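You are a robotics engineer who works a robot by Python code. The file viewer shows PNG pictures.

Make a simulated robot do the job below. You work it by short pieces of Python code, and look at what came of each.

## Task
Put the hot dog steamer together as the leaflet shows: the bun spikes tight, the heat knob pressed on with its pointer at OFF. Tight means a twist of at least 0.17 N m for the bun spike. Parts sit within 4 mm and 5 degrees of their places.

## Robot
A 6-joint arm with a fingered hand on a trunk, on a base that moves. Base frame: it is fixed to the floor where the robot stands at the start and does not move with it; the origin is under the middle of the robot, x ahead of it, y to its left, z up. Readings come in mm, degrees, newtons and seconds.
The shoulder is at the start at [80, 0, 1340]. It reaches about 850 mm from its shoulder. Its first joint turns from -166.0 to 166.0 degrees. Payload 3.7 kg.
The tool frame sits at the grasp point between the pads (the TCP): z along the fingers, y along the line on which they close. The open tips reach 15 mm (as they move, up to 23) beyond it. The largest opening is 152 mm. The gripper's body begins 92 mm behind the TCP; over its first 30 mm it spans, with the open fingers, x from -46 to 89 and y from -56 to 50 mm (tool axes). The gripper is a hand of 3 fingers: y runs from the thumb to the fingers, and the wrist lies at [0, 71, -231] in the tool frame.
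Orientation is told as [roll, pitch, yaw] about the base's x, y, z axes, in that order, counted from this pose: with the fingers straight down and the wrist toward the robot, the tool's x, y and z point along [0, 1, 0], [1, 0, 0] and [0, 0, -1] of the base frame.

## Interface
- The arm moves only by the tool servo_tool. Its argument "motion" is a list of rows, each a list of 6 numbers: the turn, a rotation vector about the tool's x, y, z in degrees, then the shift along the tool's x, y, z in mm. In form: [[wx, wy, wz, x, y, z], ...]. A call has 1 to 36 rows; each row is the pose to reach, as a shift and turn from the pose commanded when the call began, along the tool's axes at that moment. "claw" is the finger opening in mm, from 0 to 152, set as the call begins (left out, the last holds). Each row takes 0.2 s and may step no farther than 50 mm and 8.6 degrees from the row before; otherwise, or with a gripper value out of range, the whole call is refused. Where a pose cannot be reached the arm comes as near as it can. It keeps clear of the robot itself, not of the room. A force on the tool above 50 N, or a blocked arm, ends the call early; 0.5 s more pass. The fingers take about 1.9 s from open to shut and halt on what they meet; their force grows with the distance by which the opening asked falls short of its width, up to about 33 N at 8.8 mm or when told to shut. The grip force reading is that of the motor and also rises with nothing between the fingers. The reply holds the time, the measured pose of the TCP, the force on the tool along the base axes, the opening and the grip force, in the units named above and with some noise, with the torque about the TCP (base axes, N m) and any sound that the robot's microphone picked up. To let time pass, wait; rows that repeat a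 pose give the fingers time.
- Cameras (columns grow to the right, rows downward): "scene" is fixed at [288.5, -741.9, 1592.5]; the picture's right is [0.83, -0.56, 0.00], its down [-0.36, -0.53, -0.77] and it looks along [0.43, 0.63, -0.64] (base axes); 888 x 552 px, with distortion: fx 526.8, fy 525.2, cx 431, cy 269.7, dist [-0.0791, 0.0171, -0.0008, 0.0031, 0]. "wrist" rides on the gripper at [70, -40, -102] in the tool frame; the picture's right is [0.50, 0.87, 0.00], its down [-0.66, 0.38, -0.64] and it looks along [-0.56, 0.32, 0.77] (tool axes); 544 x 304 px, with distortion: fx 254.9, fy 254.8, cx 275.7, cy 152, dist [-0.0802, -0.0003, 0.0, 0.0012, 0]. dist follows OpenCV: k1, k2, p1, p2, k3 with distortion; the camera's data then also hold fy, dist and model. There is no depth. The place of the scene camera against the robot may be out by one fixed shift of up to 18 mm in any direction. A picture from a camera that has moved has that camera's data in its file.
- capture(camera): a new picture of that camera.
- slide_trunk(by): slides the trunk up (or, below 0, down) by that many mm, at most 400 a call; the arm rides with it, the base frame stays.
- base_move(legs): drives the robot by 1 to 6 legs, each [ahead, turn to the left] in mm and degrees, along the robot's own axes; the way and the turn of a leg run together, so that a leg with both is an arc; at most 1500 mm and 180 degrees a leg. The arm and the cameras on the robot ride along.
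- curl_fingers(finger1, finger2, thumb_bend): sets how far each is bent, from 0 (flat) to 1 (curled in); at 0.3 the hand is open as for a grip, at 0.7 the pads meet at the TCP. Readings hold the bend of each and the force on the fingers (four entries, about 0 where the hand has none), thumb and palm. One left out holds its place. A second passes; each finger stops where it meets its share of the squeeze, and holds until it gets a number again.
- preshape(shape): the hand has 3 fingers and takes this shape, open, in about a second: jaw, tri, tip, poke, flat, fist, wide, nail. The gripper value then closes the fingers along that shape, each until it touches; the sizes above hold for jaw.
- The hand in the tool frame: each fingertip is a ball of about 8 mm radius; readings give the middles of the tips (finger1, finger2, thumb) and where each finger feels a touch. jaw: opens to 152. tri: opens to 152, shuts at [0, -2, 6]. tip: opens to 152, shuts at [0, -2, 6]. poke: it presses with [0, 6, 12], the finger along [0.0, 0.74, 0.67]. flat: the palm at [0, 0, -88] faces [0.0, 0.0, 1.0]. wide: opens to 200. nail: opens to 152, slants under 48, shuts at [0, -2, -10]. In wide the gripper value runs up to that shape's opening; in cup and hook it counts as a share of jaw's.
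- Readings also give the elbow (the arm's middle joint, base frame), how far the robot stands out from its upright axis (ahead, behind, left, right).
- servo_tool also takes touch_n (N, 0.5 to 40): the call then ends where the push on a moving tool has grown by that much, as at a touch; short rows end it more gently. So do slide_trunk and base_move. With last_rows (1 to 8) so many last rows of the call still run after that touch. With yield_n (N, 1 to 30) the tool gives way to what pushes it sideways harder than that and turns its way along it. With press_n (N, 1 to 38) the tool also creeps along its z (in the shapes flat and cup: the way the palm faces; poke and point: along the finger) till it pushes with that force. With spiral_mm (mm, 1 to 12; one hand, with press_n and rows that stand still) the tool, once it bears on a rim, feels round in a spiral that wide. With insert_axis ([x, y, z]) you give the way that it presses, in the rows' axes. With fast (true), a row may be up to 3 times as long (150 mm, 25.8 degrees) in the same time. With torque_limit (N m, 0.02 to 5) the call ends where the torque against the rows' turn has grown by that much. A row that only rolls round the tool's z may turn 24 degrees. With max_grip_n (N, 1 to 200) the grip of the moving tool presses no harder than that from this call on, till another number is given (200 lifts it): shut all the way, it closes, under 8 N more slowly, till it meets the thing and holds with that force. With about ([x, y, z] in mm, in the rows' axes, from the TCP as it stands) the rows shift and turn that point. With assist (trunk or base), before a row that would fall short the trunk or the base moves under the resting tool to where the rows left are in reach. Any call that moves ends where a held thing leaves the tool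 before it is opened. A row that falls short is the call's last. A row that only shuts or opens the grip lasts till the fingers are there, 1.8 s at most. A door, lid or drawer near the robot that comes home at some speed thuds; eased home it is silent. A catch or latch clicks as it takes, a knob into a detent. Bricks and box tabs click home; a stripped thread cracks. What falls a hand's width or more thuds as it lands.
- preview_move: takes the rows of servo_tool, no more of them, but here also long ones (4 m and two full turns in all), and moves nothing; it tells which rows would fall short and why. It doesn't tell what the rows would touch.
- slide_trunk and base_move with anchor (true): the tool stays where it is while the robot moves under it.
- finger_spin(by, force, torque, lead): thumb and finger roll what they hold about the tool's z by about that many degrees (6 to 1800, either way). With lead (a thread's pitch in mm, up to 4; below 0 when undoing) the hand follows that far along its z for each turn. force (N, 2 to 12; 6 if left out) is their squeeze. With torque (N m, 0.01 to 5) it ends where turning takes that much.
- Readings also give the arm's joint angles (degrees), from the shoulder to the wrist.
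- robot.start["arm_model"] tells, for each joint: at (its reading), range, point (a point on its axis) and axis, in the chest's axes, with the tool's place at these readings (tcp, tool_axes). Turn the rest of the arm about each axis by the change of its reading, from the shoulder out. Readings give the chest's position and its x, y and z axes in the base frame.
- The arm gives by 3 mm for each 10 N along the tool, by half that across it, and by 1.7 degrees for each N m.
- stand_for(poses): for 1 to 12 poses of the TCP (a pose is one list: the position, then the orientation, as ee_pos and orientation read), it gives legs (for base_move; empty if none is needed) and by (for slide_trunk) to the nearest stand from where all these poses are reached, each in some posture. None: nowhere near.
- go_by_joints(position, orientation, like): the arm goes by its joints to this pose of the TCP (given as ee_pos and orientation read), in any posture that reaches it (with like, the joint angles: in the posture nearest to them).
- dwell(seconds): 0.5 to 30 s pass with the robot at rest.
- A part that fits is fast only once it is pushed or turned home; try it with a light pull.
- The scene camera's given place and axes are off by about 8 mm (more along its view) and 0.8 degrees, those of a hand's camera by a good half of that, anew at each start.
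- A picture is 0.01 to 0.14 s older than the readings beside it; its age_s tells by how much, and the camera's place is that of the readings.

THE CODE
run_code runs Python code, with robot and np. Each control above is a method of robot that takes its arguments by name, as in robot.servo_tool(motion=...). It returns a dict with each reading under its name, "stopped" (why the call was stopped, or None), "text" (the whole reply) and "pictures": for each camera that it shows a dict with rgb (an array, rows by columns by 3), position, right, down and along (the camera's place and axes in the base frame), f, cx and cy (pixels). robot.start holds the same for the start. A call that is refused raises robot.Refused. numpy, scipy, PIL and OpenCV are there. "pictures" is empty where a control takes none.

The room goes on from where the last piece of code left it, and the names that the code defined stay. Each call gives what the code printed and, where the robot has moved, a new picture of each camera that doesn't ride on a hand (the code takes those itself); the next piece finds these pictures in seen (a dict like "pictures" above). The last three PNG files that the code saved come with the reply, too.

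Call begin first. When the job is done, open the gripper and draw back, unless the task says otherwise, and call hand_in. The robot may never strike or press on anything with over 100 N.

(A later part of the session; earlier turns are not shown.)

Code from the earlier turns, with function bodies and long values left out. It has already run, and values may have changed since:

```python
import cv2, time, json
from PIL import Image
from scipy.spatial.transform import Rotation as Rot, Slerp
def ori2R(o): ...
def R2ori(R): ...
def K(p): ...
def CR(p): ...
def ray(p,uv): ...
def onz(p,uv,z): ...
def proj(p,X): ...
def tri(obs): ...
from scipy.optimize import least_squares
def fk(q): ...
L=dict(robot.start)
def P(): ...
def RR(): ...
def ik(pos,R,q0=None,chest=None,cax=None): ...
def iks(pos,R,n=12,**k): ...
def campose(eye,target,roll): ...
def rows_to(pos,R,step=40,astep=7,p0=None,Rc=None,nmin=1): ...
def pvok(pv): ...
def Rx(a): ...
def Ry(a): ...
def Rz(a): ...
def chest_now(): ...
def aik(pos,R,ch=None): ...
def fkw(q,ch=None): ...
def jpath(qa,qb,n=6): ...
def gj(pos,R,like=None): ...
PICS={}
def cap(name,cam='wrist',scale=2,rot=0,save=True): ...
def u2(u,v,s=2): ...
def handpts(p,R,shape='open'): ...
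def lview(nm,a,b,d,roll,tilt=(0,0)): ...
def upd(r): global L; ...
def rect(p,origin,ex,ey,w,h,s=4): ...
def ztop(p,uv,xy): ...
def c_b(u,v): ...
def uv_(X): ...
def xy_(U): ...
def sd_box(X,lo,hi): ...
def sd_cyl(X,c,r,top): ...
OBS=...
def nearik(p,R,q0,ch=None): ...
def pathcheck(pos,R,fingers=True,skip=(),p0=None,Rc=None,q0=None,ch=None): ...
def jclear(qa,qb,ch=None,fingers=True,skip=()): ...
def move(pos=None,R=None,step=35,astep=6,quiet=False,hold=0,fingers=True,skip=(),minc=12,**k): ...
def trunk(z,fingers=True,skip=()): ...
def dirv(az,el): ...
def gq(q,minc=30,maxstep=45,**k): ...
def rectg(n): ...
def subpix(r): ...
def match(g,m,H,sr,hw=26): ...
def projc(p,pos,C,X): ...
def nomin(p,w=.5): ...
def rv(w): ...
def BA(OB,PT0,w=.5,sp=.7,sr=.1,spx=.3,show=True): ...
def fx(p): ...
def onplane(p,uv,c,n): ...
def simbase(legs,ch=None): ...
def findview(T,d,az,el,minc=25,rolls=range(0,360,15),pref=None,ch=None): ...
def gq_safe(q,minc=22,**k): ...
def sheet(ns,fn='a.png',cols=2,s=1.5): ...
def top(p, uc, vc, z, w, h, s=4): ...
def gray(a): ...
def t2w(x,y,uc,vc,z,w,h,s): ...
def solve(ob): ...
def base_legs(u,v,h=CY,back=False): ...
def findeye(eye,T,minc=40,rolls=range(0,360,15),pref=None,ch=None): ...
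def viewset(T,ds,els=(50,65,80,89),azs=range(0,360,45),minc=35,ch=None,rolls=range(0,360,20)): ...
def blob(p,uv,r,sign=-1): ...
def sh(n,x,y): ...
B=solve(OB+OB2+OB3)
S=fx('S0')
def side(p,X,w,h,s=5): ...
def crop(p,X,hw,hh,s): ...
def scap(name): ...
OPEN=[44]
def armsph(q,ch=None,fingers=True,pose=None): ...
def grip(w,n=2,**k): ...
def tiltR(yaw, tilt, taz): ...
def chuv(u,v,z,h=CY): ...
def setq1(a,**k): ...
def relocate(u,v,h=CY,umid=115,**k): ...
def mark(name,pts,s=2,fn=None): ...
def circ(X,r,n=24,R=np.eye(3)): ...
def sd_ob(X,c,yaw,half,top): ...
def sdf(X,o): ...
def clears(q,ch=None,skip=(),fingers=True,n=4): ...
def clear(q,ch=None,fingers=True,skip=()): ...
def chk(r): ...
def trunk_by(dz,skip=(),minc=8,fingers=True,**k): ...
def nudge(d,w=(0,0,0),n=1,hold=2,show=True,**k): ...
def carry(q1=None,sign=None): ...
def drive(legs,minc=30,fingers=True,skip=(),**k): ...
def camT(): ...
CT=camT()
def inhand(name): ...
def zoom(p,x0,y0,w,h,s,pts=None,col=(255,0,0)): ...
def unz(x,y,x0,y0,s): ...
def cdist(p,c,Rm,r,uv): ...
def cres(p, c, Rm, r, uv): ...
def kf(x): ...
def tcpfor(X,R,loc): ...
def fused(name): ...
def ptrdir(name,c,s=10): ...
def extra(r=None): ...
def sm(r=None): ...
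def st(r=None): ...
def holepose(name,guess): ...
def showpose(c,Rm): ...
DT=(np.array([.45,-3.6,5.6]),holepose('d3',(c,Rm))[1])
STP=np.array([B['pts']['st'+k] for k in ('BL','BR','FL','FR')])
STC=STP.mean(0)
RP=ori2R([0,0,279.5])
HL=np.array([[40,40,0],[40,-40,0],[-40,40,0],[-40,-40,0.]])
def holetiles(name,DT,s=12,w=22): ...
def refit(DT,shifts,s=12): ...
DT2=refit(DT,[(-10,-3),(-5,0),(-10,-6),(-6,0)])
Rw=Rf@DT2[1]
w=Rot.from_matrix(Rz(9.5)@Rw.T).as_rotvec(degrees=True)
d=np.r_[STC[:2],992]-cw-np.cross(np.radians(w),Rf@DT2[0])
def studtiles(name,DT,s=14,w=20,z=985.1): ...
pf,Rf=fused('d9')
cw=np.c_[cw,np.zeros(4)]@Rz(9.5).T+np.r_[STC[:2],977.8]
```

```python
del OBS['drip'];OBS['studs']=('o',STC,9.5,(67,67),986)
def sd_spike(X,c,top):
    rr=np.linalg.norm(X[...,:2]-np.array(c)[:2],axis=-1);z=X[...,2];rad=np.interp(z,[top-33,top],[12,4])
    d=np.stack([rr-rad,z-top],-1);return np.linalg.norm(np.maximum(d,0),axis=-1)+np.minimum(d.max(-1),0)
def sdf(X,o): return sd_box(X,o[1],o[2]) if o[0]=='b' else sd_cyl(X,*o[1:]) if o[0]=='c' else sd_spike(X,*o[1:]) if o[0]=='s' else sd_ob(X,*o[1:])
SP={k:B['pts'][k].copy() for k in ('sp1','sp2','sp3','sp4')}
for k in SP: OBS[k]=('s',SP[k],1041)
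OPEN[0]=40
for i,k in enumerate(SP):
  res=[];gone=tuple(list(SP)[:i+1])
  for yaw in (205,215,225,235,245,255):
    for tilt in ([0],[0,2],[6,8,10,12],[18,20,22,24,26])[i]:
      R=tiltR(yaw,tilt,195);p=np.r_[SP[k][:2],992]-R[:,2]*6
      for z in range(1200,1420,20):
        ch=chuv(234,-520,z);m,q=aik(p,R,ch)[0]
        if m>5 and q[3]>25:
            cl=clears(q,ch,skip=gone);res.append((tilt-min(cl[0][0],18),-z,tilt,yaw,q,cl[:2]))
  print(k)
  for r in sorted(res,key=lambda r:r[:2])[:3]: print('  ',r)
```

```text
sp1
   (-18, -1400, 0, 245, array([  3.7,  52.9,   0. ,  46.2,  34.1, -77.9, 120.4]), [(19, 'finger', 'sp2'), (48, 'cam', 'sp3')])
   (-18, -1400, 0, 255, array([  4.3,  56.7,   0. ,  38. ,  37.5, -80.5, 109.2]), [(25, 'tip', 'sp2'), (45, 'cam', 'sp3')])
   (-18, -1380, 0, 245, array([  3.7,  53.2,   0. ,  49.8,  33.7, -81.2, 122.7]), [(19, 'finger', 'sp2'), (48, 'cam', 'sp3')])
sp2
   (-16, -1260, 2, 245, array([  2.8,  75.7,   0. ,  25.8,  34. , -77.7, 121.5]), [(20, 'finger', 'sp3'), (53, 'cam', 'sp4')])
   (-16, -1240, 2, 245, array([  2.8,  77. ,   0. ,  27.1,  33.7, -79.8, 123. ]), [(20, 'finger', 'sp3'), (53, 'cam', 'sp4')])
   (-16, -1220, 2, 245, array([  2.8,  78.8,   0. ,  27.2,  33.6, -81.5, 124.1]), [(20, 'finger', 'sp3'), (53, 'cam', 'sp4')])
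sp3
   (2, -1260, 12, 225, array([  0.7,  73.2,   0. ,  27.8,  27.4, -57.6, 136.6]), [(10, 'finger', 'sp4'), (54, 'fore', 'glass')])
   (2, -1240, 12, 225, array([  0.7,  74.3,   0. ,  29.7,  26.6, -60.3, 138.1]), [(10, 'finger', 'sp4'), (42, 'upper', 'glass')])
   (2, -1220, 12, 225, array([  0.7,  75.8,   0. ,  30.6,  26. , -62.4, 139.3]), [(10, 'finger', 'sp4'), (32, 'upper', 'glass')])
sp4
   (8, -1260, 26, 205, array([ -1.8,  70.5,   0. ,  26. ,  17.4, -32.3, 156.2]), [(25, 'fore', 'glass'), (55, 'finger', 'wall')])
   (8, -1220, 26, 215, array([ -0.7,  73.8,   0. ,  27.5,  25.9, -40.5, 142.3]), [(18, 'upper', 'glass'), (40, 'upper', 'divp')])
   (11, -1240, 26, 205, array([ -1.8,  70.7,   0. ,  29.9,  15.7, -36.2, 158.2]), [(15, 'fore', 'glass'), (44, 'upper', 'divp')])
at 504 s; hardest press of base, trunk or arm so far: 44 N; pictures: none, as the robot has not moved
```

```python
chk(move(np.r_[P()[:2],1110],RP,quiet=True));chk(move(np.r_[P()[:2],1200]+xy_([30,0,0]),ori2R([0,0,240]),quiet=True))
upd(robot.preshape(shape='tip'));grip(40,4);carry(-35)
relocate(233,-520)
RS=ori2R([0,0,242]);setq1(3)
chk(move(np.r_[SP['sp1'][:2],1130],RS,hold=2,quiet=True));cap('p0',save=False)
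trunk_by(-70,touch_n=3)
def spikepts(X,ztip=1040.5): return np.vstack([circ(np.r_[X[:2],ztip],4,8),circ(np.r_[X[:2],ztip-33],12,16),circ(np.r_[X[:2],ztip-167.5],12,16)])
upd(robot.dwell(seconds=.5));sm();cap('p1',save=False)
sheet([mark('p0',spikepts(SP['sp1']),fn='x.png'),mark('p1',spikepts(SP['sp1']),fn='x.png')],cols=1,s=1)
```

```text
t 511.4 pos [566.2, 266.2, 1244.5] ori [0.1, -0.1, -95.3] F [-0.6, -0.2, 0.7] gap 39.6 g 0.0 q [-35.1, 56.2, 0.0, 79.0, 24.5, -101.2, 152.8] 
   base [ 116.8 -519.1 1472.8] 10.7 clear (152, 'tip', 'glass') gap 39.6 0.2
   base [ 232.2 -517.7 1473.7] 10.6 clear (170, 'upper', 'glass') gap 39.6 0.1
t 524.7 pos [952.3, -335.0, 1245.7] ori [0.0, 0.2, -133.1] F [-0.1, -0.7, 0.6] gap 39.6 g 0.1 q [3.0, 56.0, 0.0, 80.0, 24.6, -101.6, 153.3] 
t 530.9 pos [985.2, -331.9, 1058.9] ori [0.2, -0.4, -117.9] F [-0.9, -0.3, -0.2] gap 39.6 g 0.1 q [4.2, 54.4, 0.0, 55.4, 31.8, -85.5, 128.6] 
pos [985.0, -331.9, 1058.7] ori [0.2, -0.4, -117.9] F [-0.24, -0.19, 0.0] T [-0.04, -0.03, 0.02] gap 39.6 g 0.1 touch None
at 531 s; hardest press of base, trunk or arm so far: 44 N; pictures: scene, x.png, a.png
```

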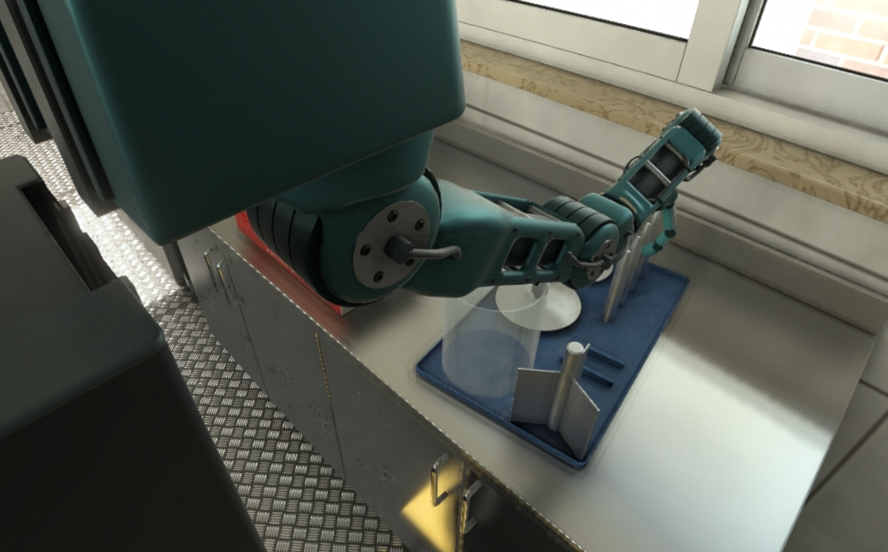

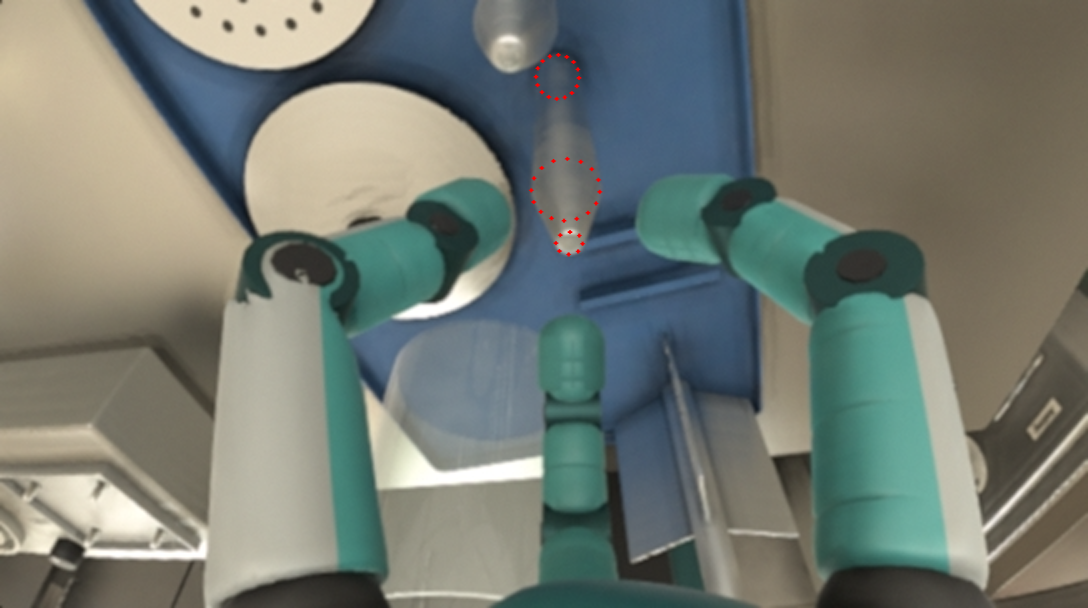

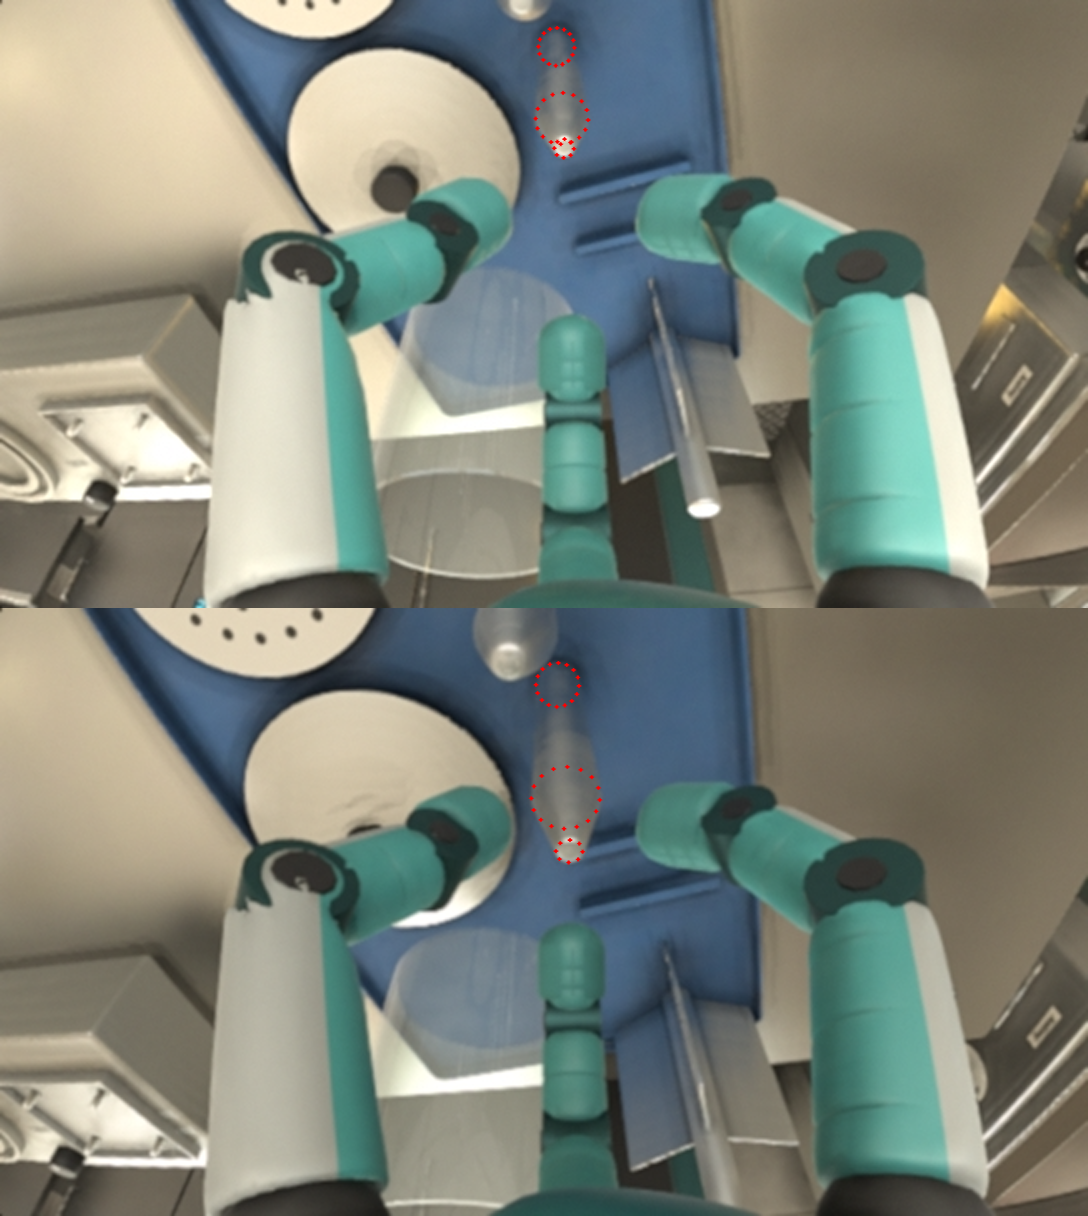

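```python
def servo_to(loc,X,R,name='tmp',tol=.7,it=2,step=6,**k):
    """bring tool point loc to world X using the fused pose"""
    for i in range(it):
        cap(name,save=False);pf,Rf=fused(name);w=Rot.from_matrix(R@Rf.T).as_rotvec(degrees=True);d=np.array(X)-R@np.array(loc,float)-pf
        if np.linalg.norm(d)<tol and np.linalg.norm(w)<.3: return
        chk(nudge(d,w=w,n=int(max(np.ceil(np.linalg.norm(d)/step),np.ceil(np.linalg.norm(w)/3),1)),hold=2,show=False,**k))
    cap(name,save=False)
GC=np.array([.3,-.6,6])
servo_to(GC,np.r_[SP['sp1'][:2],1030],RS,it=1);servo_to(GC,np.r_[SP['sp1'][:2],986],RS,'p2',it=2,touch_n=3);sm();pf,Rf=fused('p2');print(pf+Rf@GC,SP['sp1'])
grip(0,5,max_grip_n=7);OPEN[0]=24;sm();print(L['finger forces']);cap('p3',save=False)
sheet([zoom(fx(n),200,20,180,230,4,spikepts(SP['sp1'])) for n in ('p2','p3')],s=1)
```

```text
pos [982.4, -332.2, 991.8] ori [-0.3, 0.2, -118.5] F [0.18, -0.38, -0.14] T [-0.02, 0.01, -0.01] gap 39.6 g 0.0 touch None 
[ 983.  -331.5  986.3] [ 983.7 -331.3 1040.4]
pos [982.4, -332.2, 991.4] ori [-0.3, 0.2, -118.5] F [0.01, 0.07, -0.03] T [-0.01, 0.01, 0.01] gap 19.5 g 4.3 touch [[10.6, 8.0, 5.4], [-11.0, 6.7, 6.0], [-0.1, -9.3, 5.9]] 
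[4.4, 4.2, 0.0, 0.0, 4.8, 0.0]
at 538 s; hardest press of base, trunk or arm so far: 44 N; pictures: scene, a.png
```

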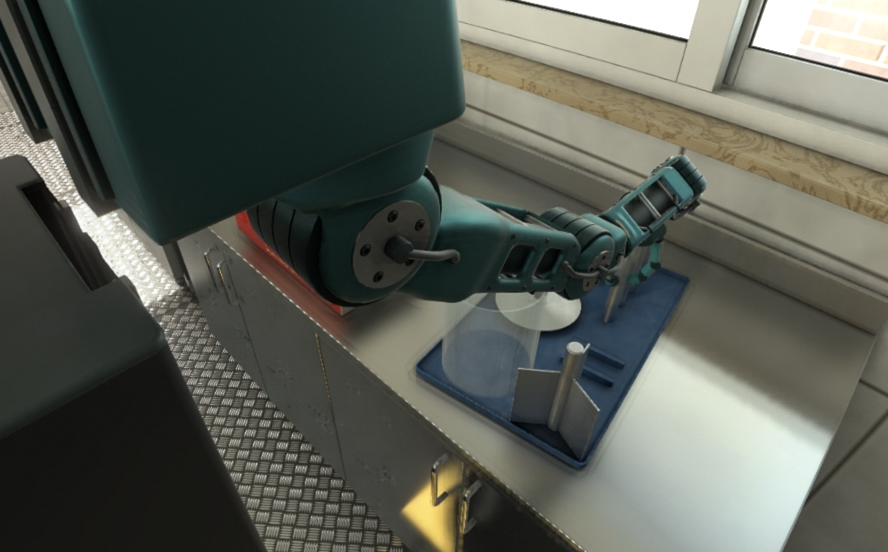

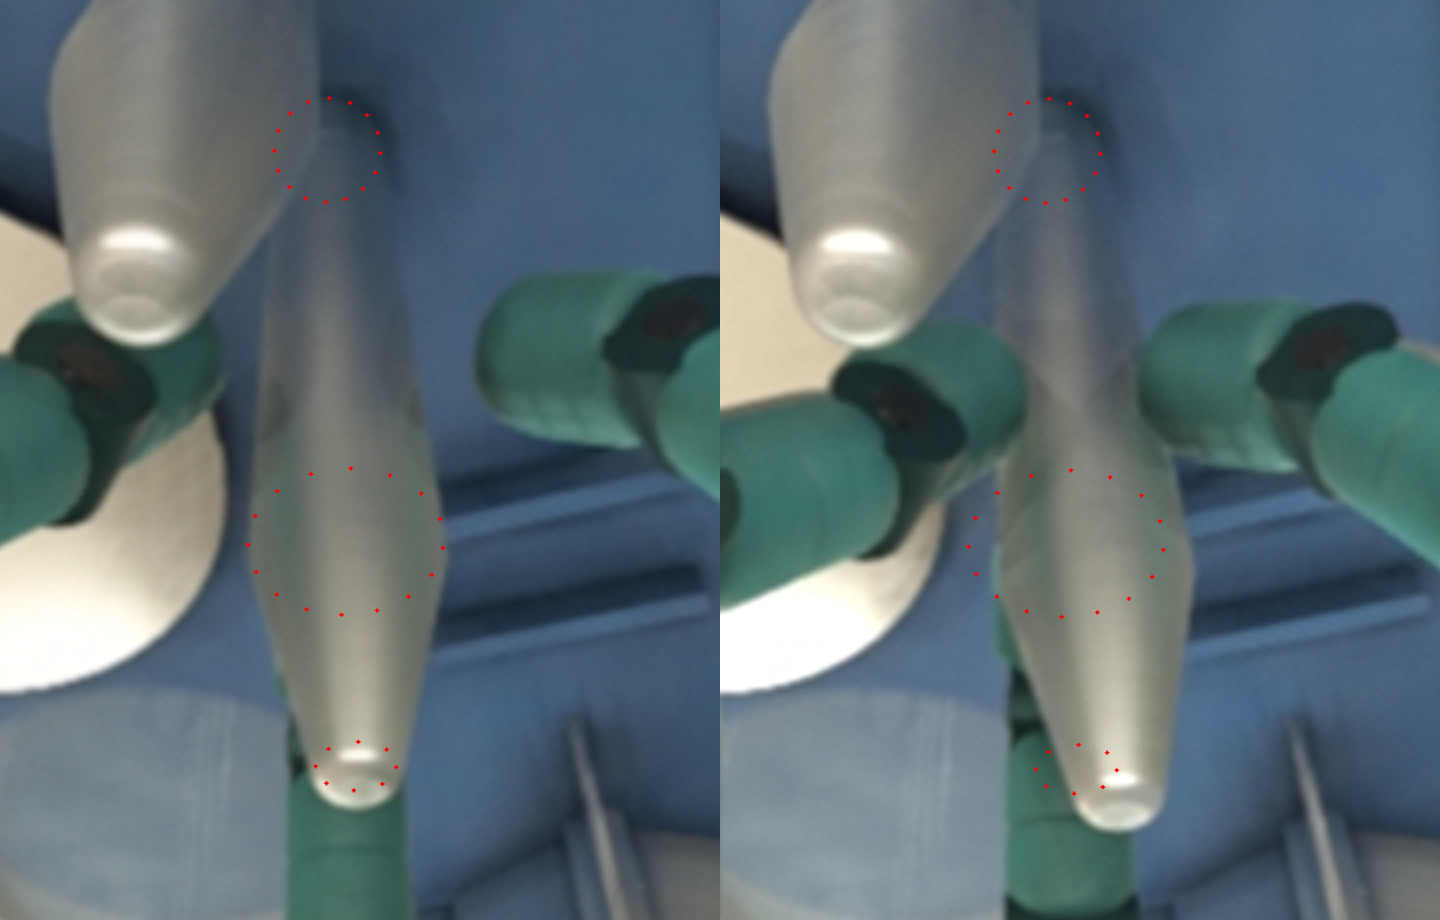

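```python
grip(34,3);upd(robot.dwell(seconds=1));GC=np.array([.3,2.2,6])
nudge(RR()@[-.6,-2.6,0],hold=2);cap('p4',save=False)
grip(0,6,max_grip_n=7);OPEN[0]=24;sm();print(L['finger forces'],L['fingertips']);cap('p5',save=False)
sheet([zoom(fx(n),200,20,180,230,4,spikepts(SP['sp1'])) for n in ('p4','p5')],s=1)
```

```text
pos [984.7, -328.2, 992.5] ori [-0.3, 0.2, -118.5] F [0.21, -0.08, -0.06] T [-0.02, -0.02, 0.02] gap 34.0 g 0.0 touch None 
pos [985.0, -328.5, 992.3] ori [-0.3, 0.2, -118.5] F [0.14, -0.03, 0.19] T [0.02, -0.02, -0.01] gap 19.2 g 6.9 touch [[10.8, 6.7, 6.6], [-9.7, 7.6, 6.1], [-0.9, -10.3, 5.4]] 
[6.3, 5.4, 0.0, 0.0, 5.5, 0.1] [[16.7, 9.8, 5.8], [-16.2, 9.7, 6.6], [0.4, -15.6, 6.5]]
at 543 s; hardest press of base, trunk or arm so far: 44 N; pictures: scene, a.png
```

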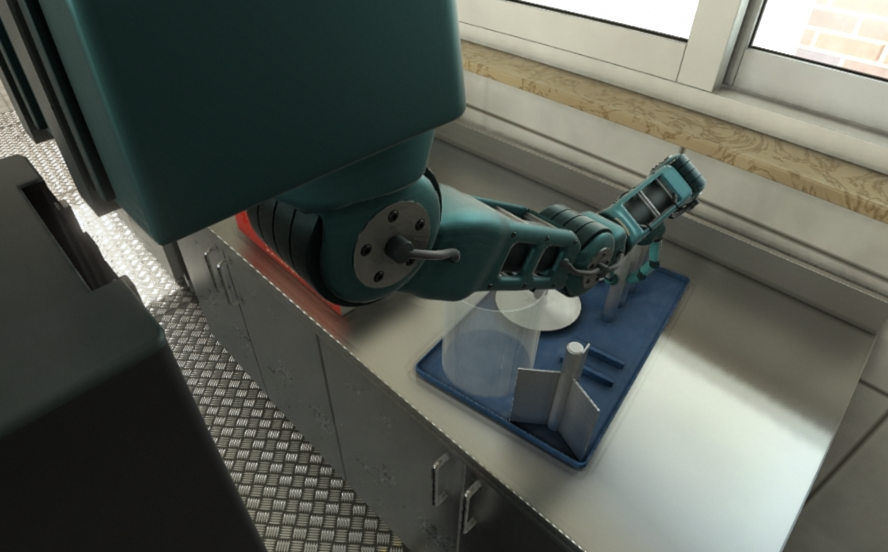

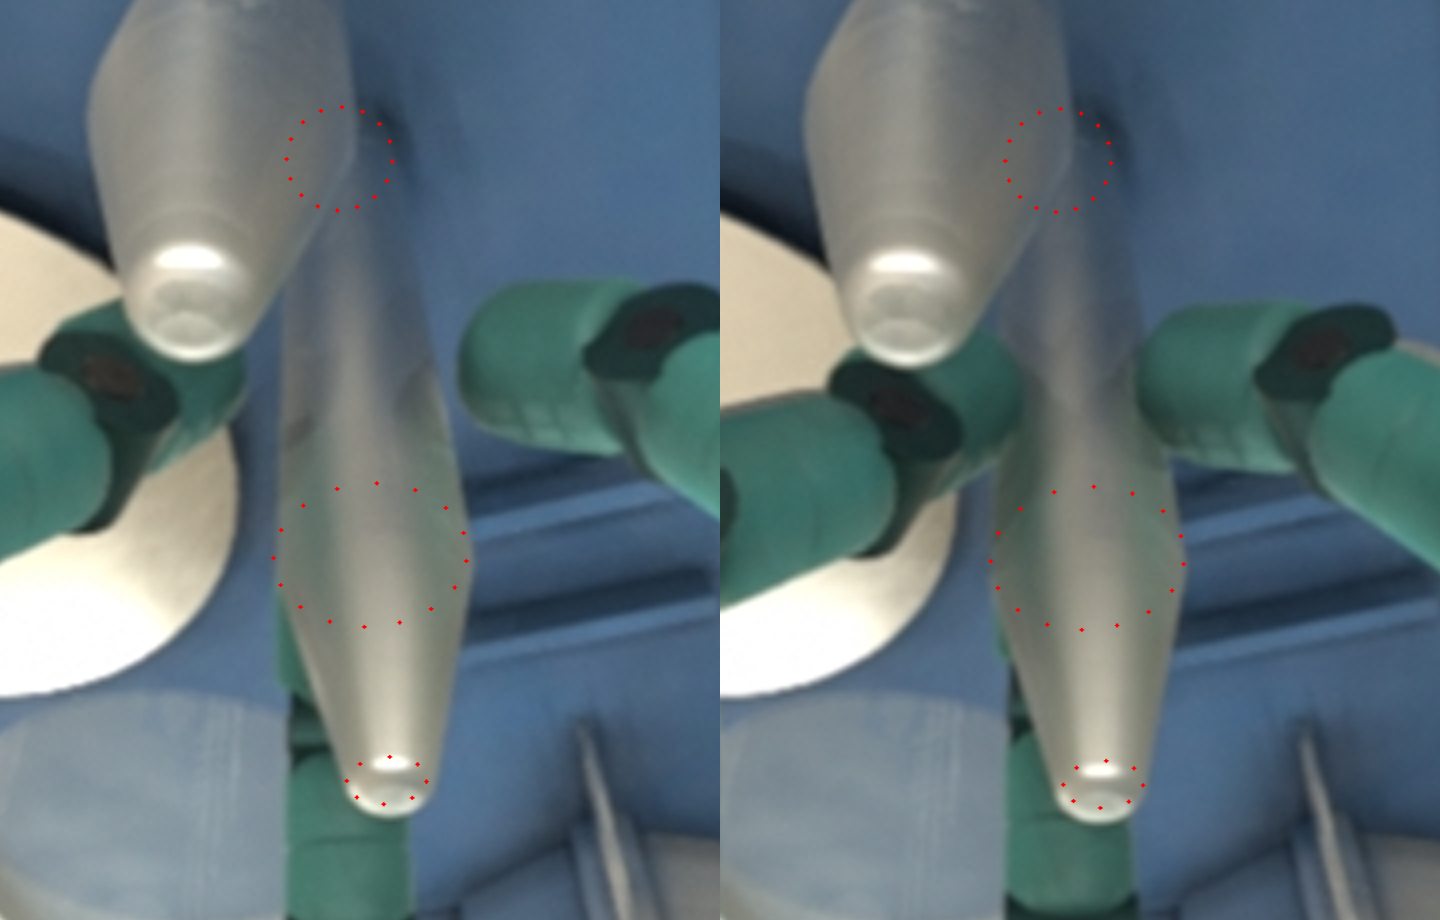

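```python
GC=np.array([.2,1.7,6])
qh=aik([80+585,0,-170],ori2R([0,0,-150]),(0,0,0,0))[0];print(qh);QH=qh[1]
grip(0,2,max_grip_n=10);OPEN[0]=24
chk(nudge([0,0,10],n=4,hold=3));print(L['finger forces']);cap('p6',save=False)
del OBS['sp1']
trunk_by(1477-chest_now()[2]);chk(move(np.r_[P()[:2],1190],RS,step=15,quiet=True));sm();cap('p7',save=False)
q=QH.copy();q[0]=L['joint angles'][0];gq(q);cap('p8',save=False)
sheet([zoom(inhand(n),220,20,140,230,3.5) for n in ('p5','p6','p7','p8')],s=1,cols=4)
```

```text
(np.float64(12.53985613326384), array([   3.9,   65.2,    0. ,   73. ,   21.5, -102.5,  157.7]))
pos [984.1, -330.0, 1001.7] ori [-0.3, 0.2, -118.5] F [0.13, 0.02, -1.56] T [0.0, -0.02, 0.04] gap 19.4 g 9.7 touch [[11.1, 6.9, 6.2], [-10.6, 7.4, 5.4], [0.4, -9.7, 6.2]] 
[9.0, 8.7, 0.1, 0.0, 8.1, 0.0]
t 546.9 pos [984.5, -328.4, 1071.2] ori [-0.3, 0.2, -118.5] F [0.2, -0.6, -2.5] gap 19.4 g 10.1 q [4.2, 52.6, 0.0, 46.8, 33.2, -76.4, 123.6] 
pos [985.7, -328.4, 1191.3] ori [0.2, -0.3, -117.8] F [0.2, 0.0, -1.8] T [0.01, 0.01, -0.02] gap 19.1 g 9.8 touch [[11.2, 6.8, 5.8], [-10.0, 6.8, 5.5], [-0.2, -10.1, 5.5]] 
t 550.2 pos [973.6, -345.6, 1305.1] ori [0.0, -0.2, -139.2] F [0.4, -0.6, -0.9] gap 19.5 g 10.3 q [3.8, 65.4, 0.0, 72.9, 21.6, -102.6, 157.6]
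at 550 s; hardest press of base, trunk or arm so far: 44 N; pictures: scene, a.png
```

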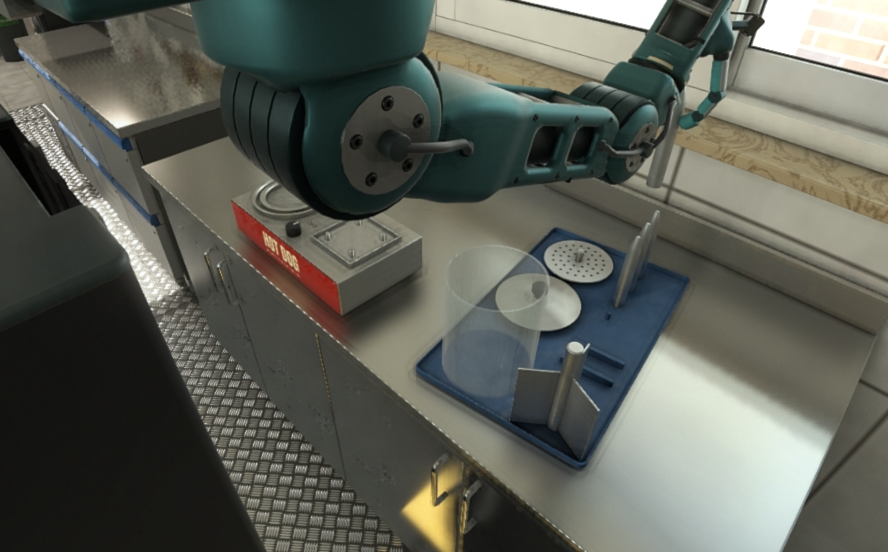

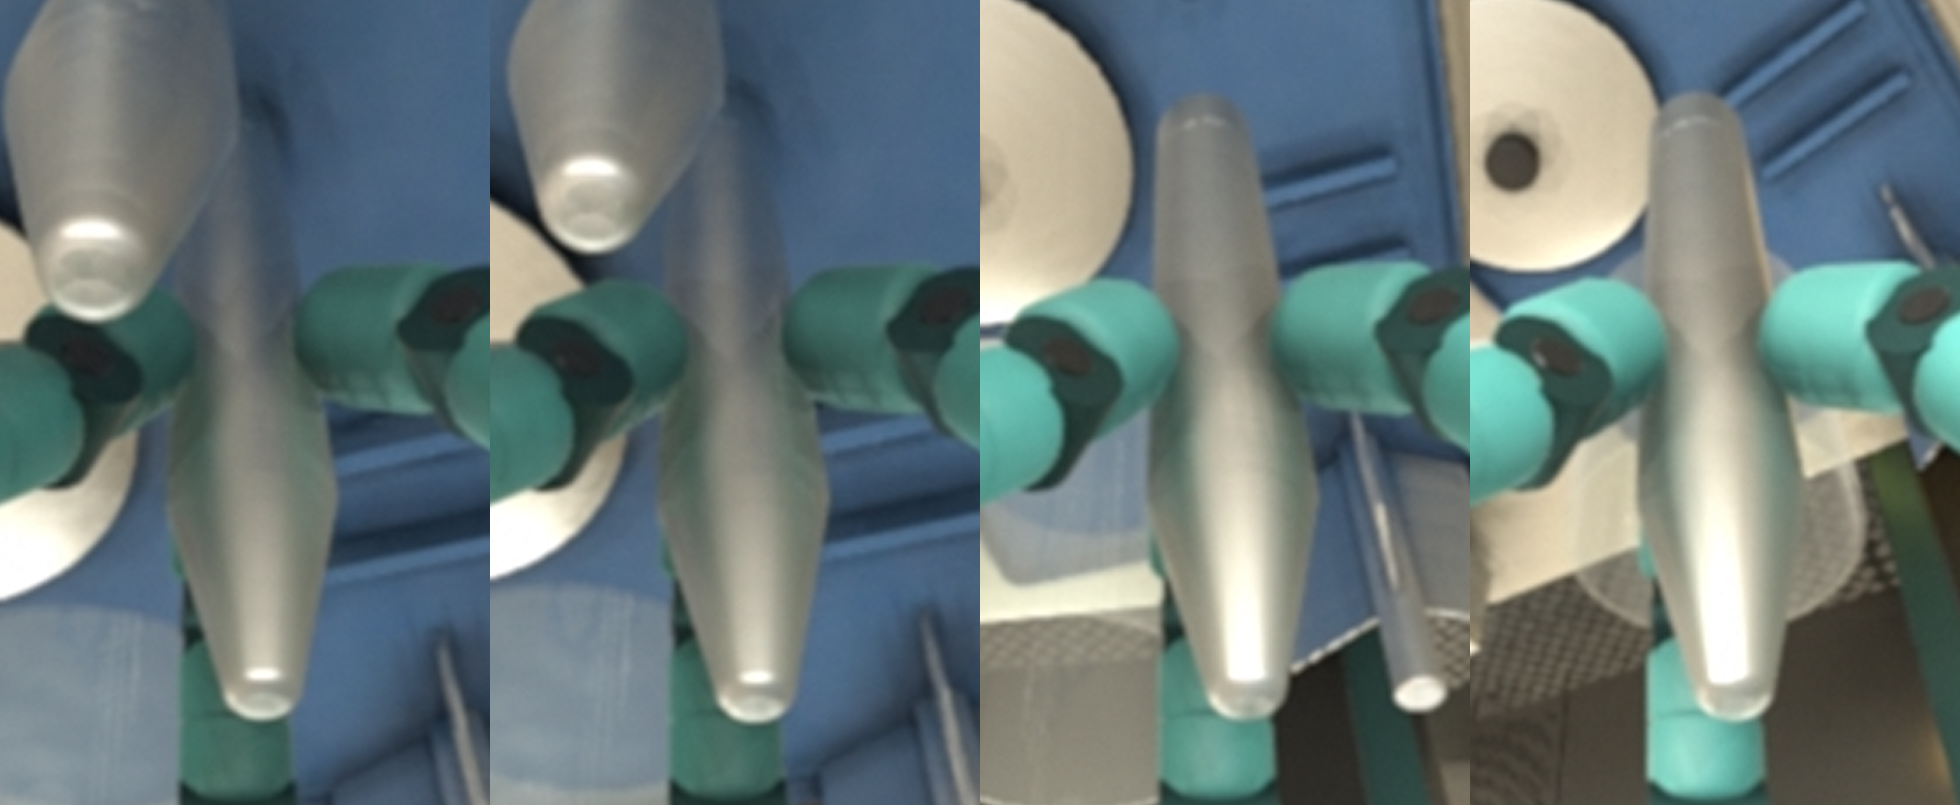

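```python
setq1(-35);relocate(50,-110)
STD=dict(zip(('BL','BR','FL','FR'),STP))
RI=ori2R([0,0,235])
def hover(k,z,R=None):
    R=RI if R is None else R
    a=np.degrees(np.arctan2(*(STD[k][:2]-np.array(chest_now()[:2]))[::-1]))-chest_now()[3];setq1(-a+4)
    chk(move(np.r_[STD[k][:2],1260],ori2R([0,0,222]),step=15,astep=3,quiet=True));chk(move(tcpfor(np.r_[STD[k][:2],z],R,[.2,1.7,119]),R,step=12,astep=3,hold=3,quiet=True))
hover('BL',1025);sm();cap('q0',save=False);scap('q0s');print(L['joint angles'])
pf,Rf=fused('q0');bt=pf+Rf@[.2,1.7,119]
def spk_t(top_,bot):
    a=(bot-top_)/np.linalg.norm(bot-top_);Rm=Rot.align_vectors([a],[[0,0,1.]])[0].as_matrix()
    return np.vstack([circ(bot-a*167.5,4,8,Rm),circ(bot-a*134.5,12,16,Rm),circ(bot,12,16,Rm)])
pts=np.vstack([spk_t(pf+Rf@GC,bt),STD['BL']]);c0=proj(S,bt)
Image.fromarray(np.hstack([zoom(fx('q0'),220,10,140,240,4,pts),zoom(fx('q0s'),c0[0]-35,c0[1]-85,70,120,8,pts)])).save('a.png')
```

```text
t 552.0 pos [779.5, -9.0, 1307.4] ori [-0.3, -0.2, -100.6] F [-0.6, -0.2, -1.8] gap 19.4 g 9.9 q [-35.1, 65.8, 0.0, 72.4, 21.6, -102.7, 157.8] 
   base [ 115.5 -519.2 1474.6] 10.6 clear (227, 'upper', 'glass') gap 19.5 9.9
   base [  48.9 -106.  1474.3] 9.6 clear (215, 'tip', 'glass') gap 19.2 10.0
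t 565.7 pos [700.2, 104.0, 1307.4] ori [0.0, 0.1, -131.3] F [0.3, 0.2, -1.4] gap 20.8 g 10.1 q [-5.2, 65.7, 0.0, 72.7, 21.6, -102.7, 157.6] 
pos [682.8, 114.0, 1143.2] ori [-0.2, -0.2, -125.0] F [0.02, 0.06, -2.06] T [0.02, 0.01, 0.01] gap 19.1 g 9.6 touch [[11.5, 5.6, 6.3], [-9.8, 6.7, 4.9], [0.0, -11.2, 6.2]] 
[-6.1, 47.1, 0.0, 74.2, 24.1, -88.5, 147.4]
at 570 s; hardest press of base, trunk or arm so far: 44 N; pictures: scene, a.png
```

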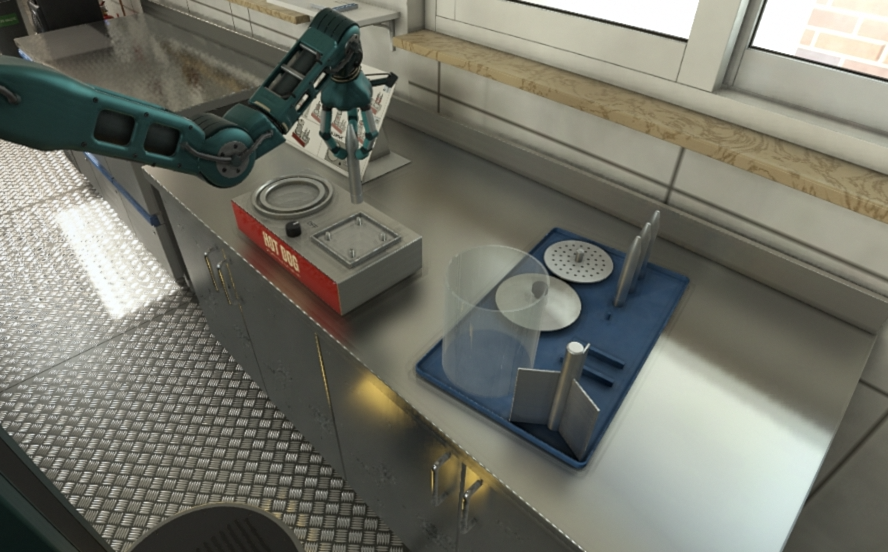

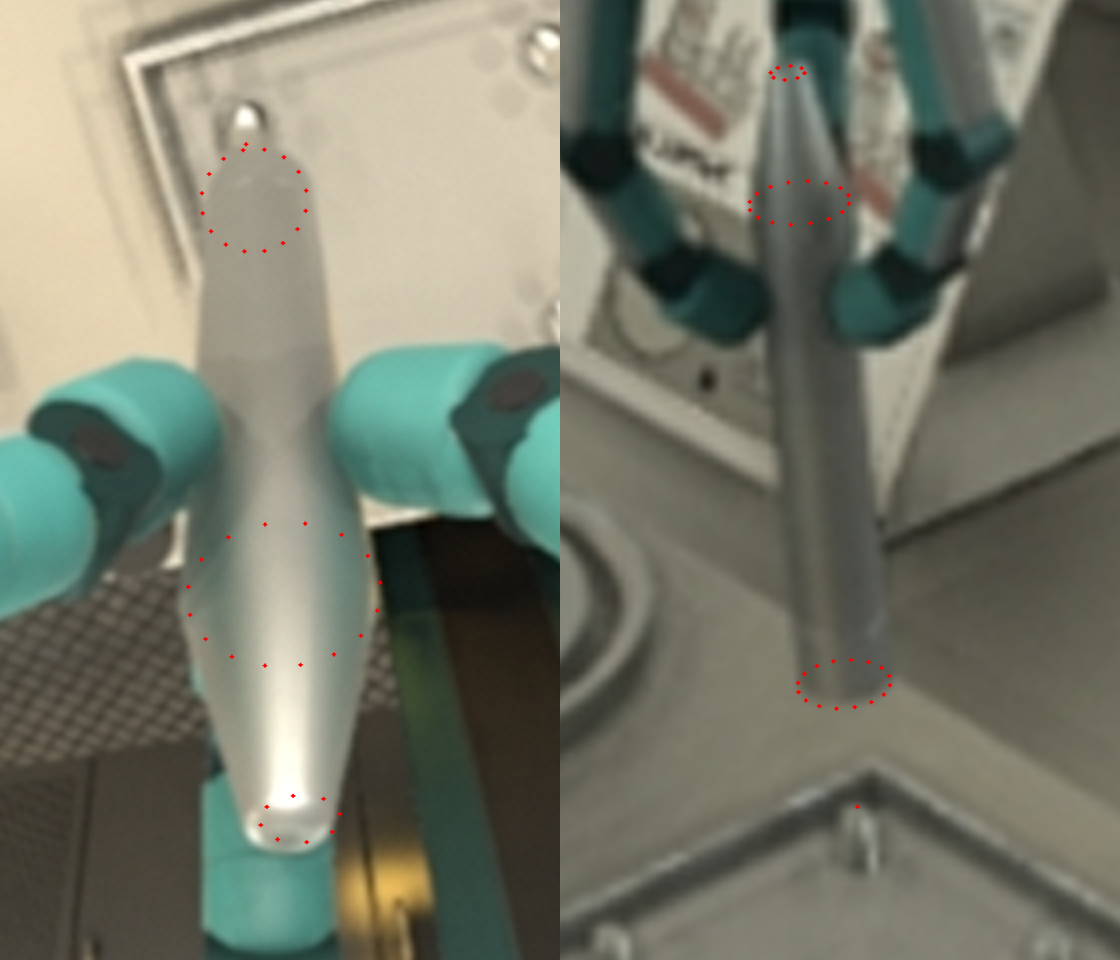

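```python
import inspect
print(list(PICS.keys()))
cap('q1',save=False);scap('q1s')
pf,Rf=fused('q1');print(pf,R2ori(Rf),P())
bot=pf+Rf@np.array([.2,1.7,119]);print(bot,STD['BL'])
pts=np.vstack([circ(STD['BL'],4,10),circ(bot,12,16)])
p=fx('q1');u,v=proj(p,bot);a=zoom(p,int(u-60),int(v-50),120,100,6,pts)
p=fx('q1s');u,v=proj(p,bot);b=zoom(p,int(u-48),int(v-30),96,80,7.5,pts)
Image.fromarray(np.hstack([a,b])).save('a.png')
mark('q1',pts,2,'b.png')
Image.fromarray(PICS['q1s']['rgb']).save('c.png')
```

```text
['v1', 'v2', 'v3', 'l1', 'l2', 'l3', 'l4', 'l5', 'S0', 'm0', 'm1', 'm2', 'm3', 'm4', 'm5', 'm6', 's0', 's1', 's2', 's3', 's4', 's5', 's6', 's7', 'r1', 'r2', 't0', 'g1', 't1', 't2', 't3', 't4', 't5', 't6', 't7', 't8', 'h', 'hwjaw', 'hwtip', 'hwnail', 'k0', 'k1', 'k2', 'k3', 'k4', 'k5', 'k6', 'k7s', 'k7', 'k8', 'k9', 'k10', 'k11', 'k12', 'k13', 'k14', 'k15', 'k16', 'k17', 'k18', 'k19', 'k20', 'k21', 'k22', 'k23', 'k24', 'k25', 'k26', 'k26s', 'k27', 'k28', 'k29', 'k30', 'k31', 'd0', 'd1', 'd2', 'd3', 'd4', 'd5', 'd6', 'd7', 'd8', 'd9', 'd10', 'd11', 'd11s', 'p0', 'p1', 'tmp', 'p2', 'p3', 'p4', 'p5', 'p6', 'p7', 'p8', 'q0', 'q0s']
[ 682.3  113.7 1143.1] [  -0.1   -0.2 -125.1] [ 682.8  114.  1143.2]
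[ 681.1  112.  1024.1] [681.9 112.9 985.4]
at 570 s; hardest press of base, trunk or arm so far: 44 N; pictures: a.png, b.png, c.png
```

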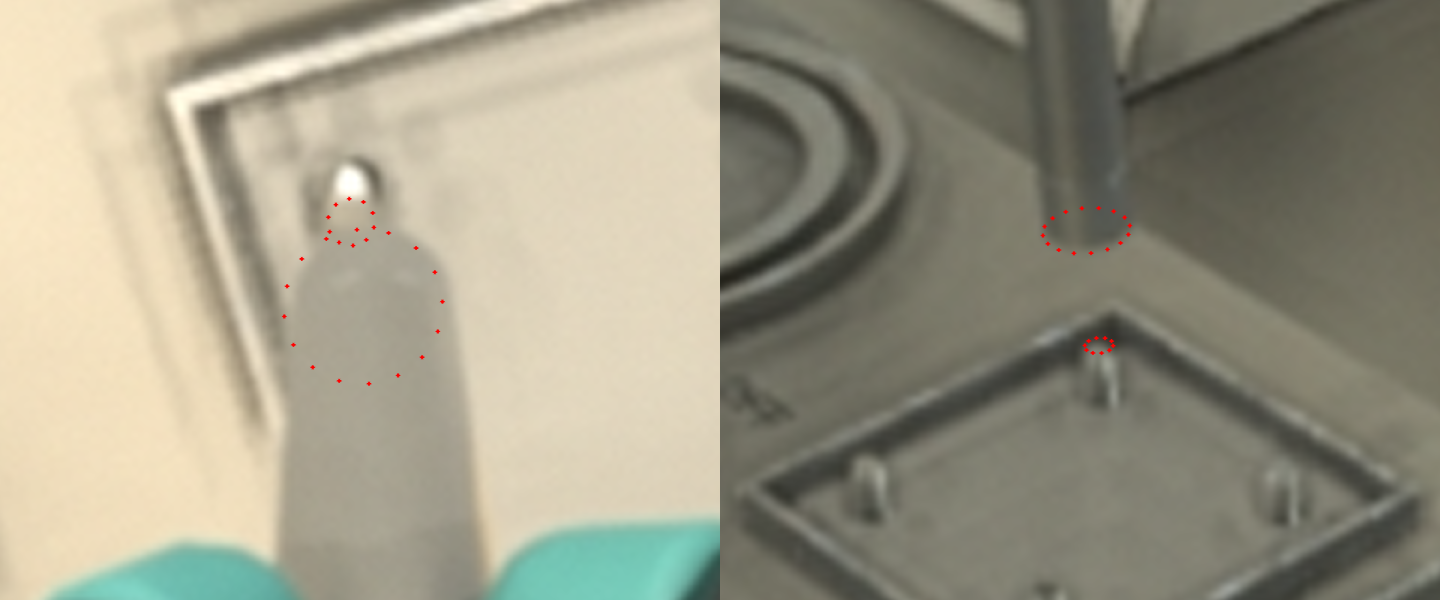

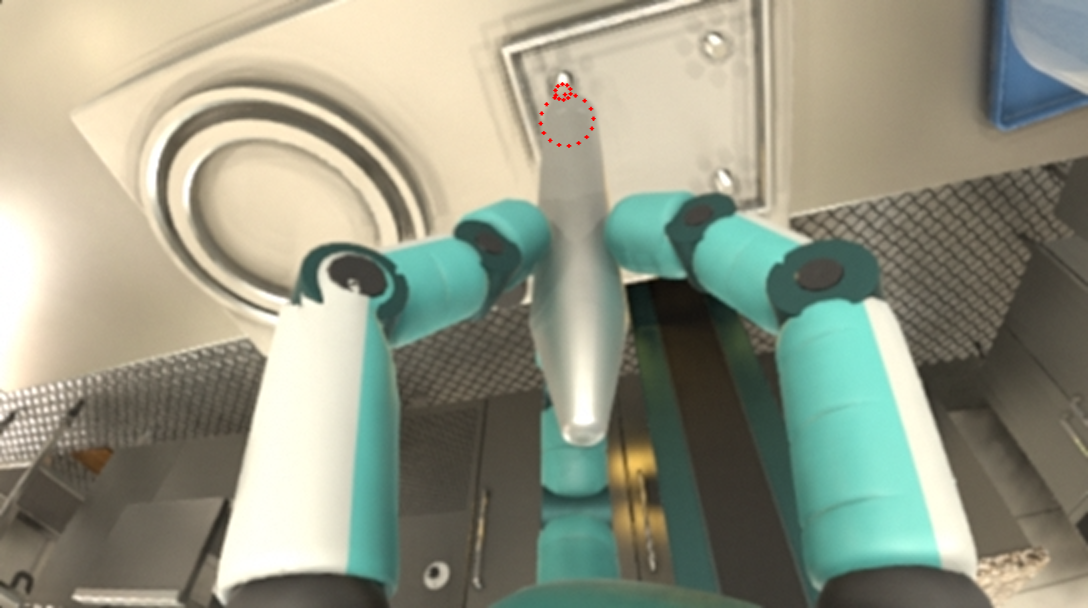

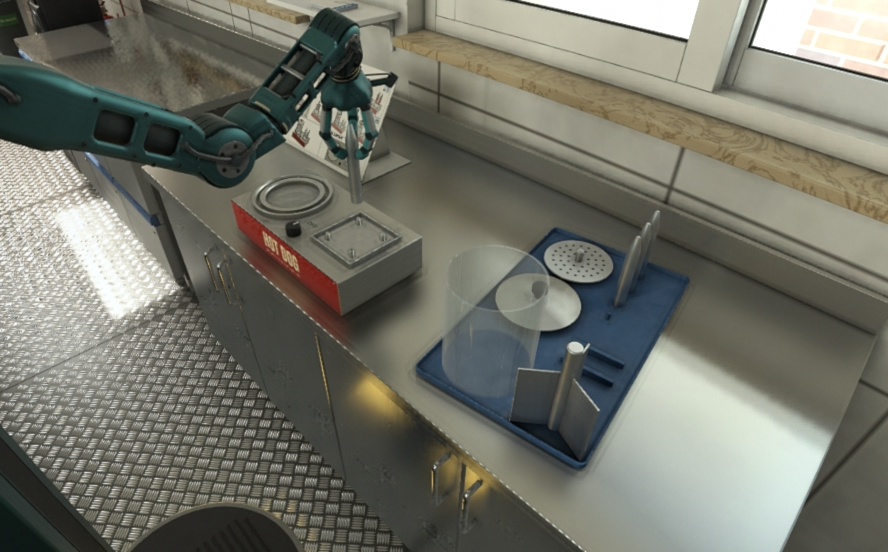

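```python
loc=[.5,2.2,119]
servo_to(loc,np.r_[STD['BL'][:2],991],RI,'q2',tol=.4,it=3)
pf,Rf=fused('q2');print(pf+Rf@loc,R2ori(Rf));st()
scap('q2s')
r=nudge([0,0,-24],n=16,hold=2,touch_n=3);st()
cap('q3',save=False);scap('q3s')
pf,Rf=fused('q3');bot=pf+Rf@loc;print(bot)
def two(n,X,pts=None,fn='a.png'):
    p=fx(n);u,v=proj(p,X);a=zoom(p,int(u-60),int(v-50),120,100,6,pts)
    p=fx(n+'s');u,v=proj(p,X);b=zoom(p,int(u-48),int(v-50),96,80,7.5,pts)
    Image.fromarray(np.hstack([a,b])).save(fn)
two('q2',STD['BL'],circ(np.r_[STD['BL'][:2],991],12,16),'a.png')
two('q3',STD['BL'],circ(bot,12,16),'b.png')
```

```text
[681.7 112.8 991.2] [  -0.2   -0.1 -125.1]
t 572.2 pos [683.6, 115.2, 1110.8] ori [-0.2, -0.2, -125.0] F [-0.2, 0.0, -1.5] gap 19.5 g 9.8 q [-6.2, 45.1, 0.0, 71.1, 24.1, -83.8, 145.4] 
pos [683.2, 114.9, 1089.0] ori [-0.2, -0.2, -125.0] F [-1.2, -1.3, -0.1] T [0.0, 0.03, 0.02] gap 19.8 g 9.8 touch [[11.3, 6.0, 5.8], [-10.0, 7.2, 4.7], [0.3, -10.5, 6.0]] ["stopped in row 16: the force on the tool changed by as much as was asked; the commanded pose now lies on the row's line, as far along as the tool got"]
t 575.8 pos [683.2, 114.9, 1089.0] ori [-0.2, -0.2, -125.0] F [-1.2, -1.3, -0.1] gap 19.8 g 9.8 q [-6.2, 43.8, 0.0, 68.5, 24.3, -80.4, 143.8] ["stopped in row 16: the force on the tool changed by as much as was asked; the commanded pose now lies on the row's line, as far along as the tool got"]
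[680.9 113.  969.5]
at 576 s; hardest press of base, trunk or arm so far: 44 N; pictures: scene, a.png, b.png
```

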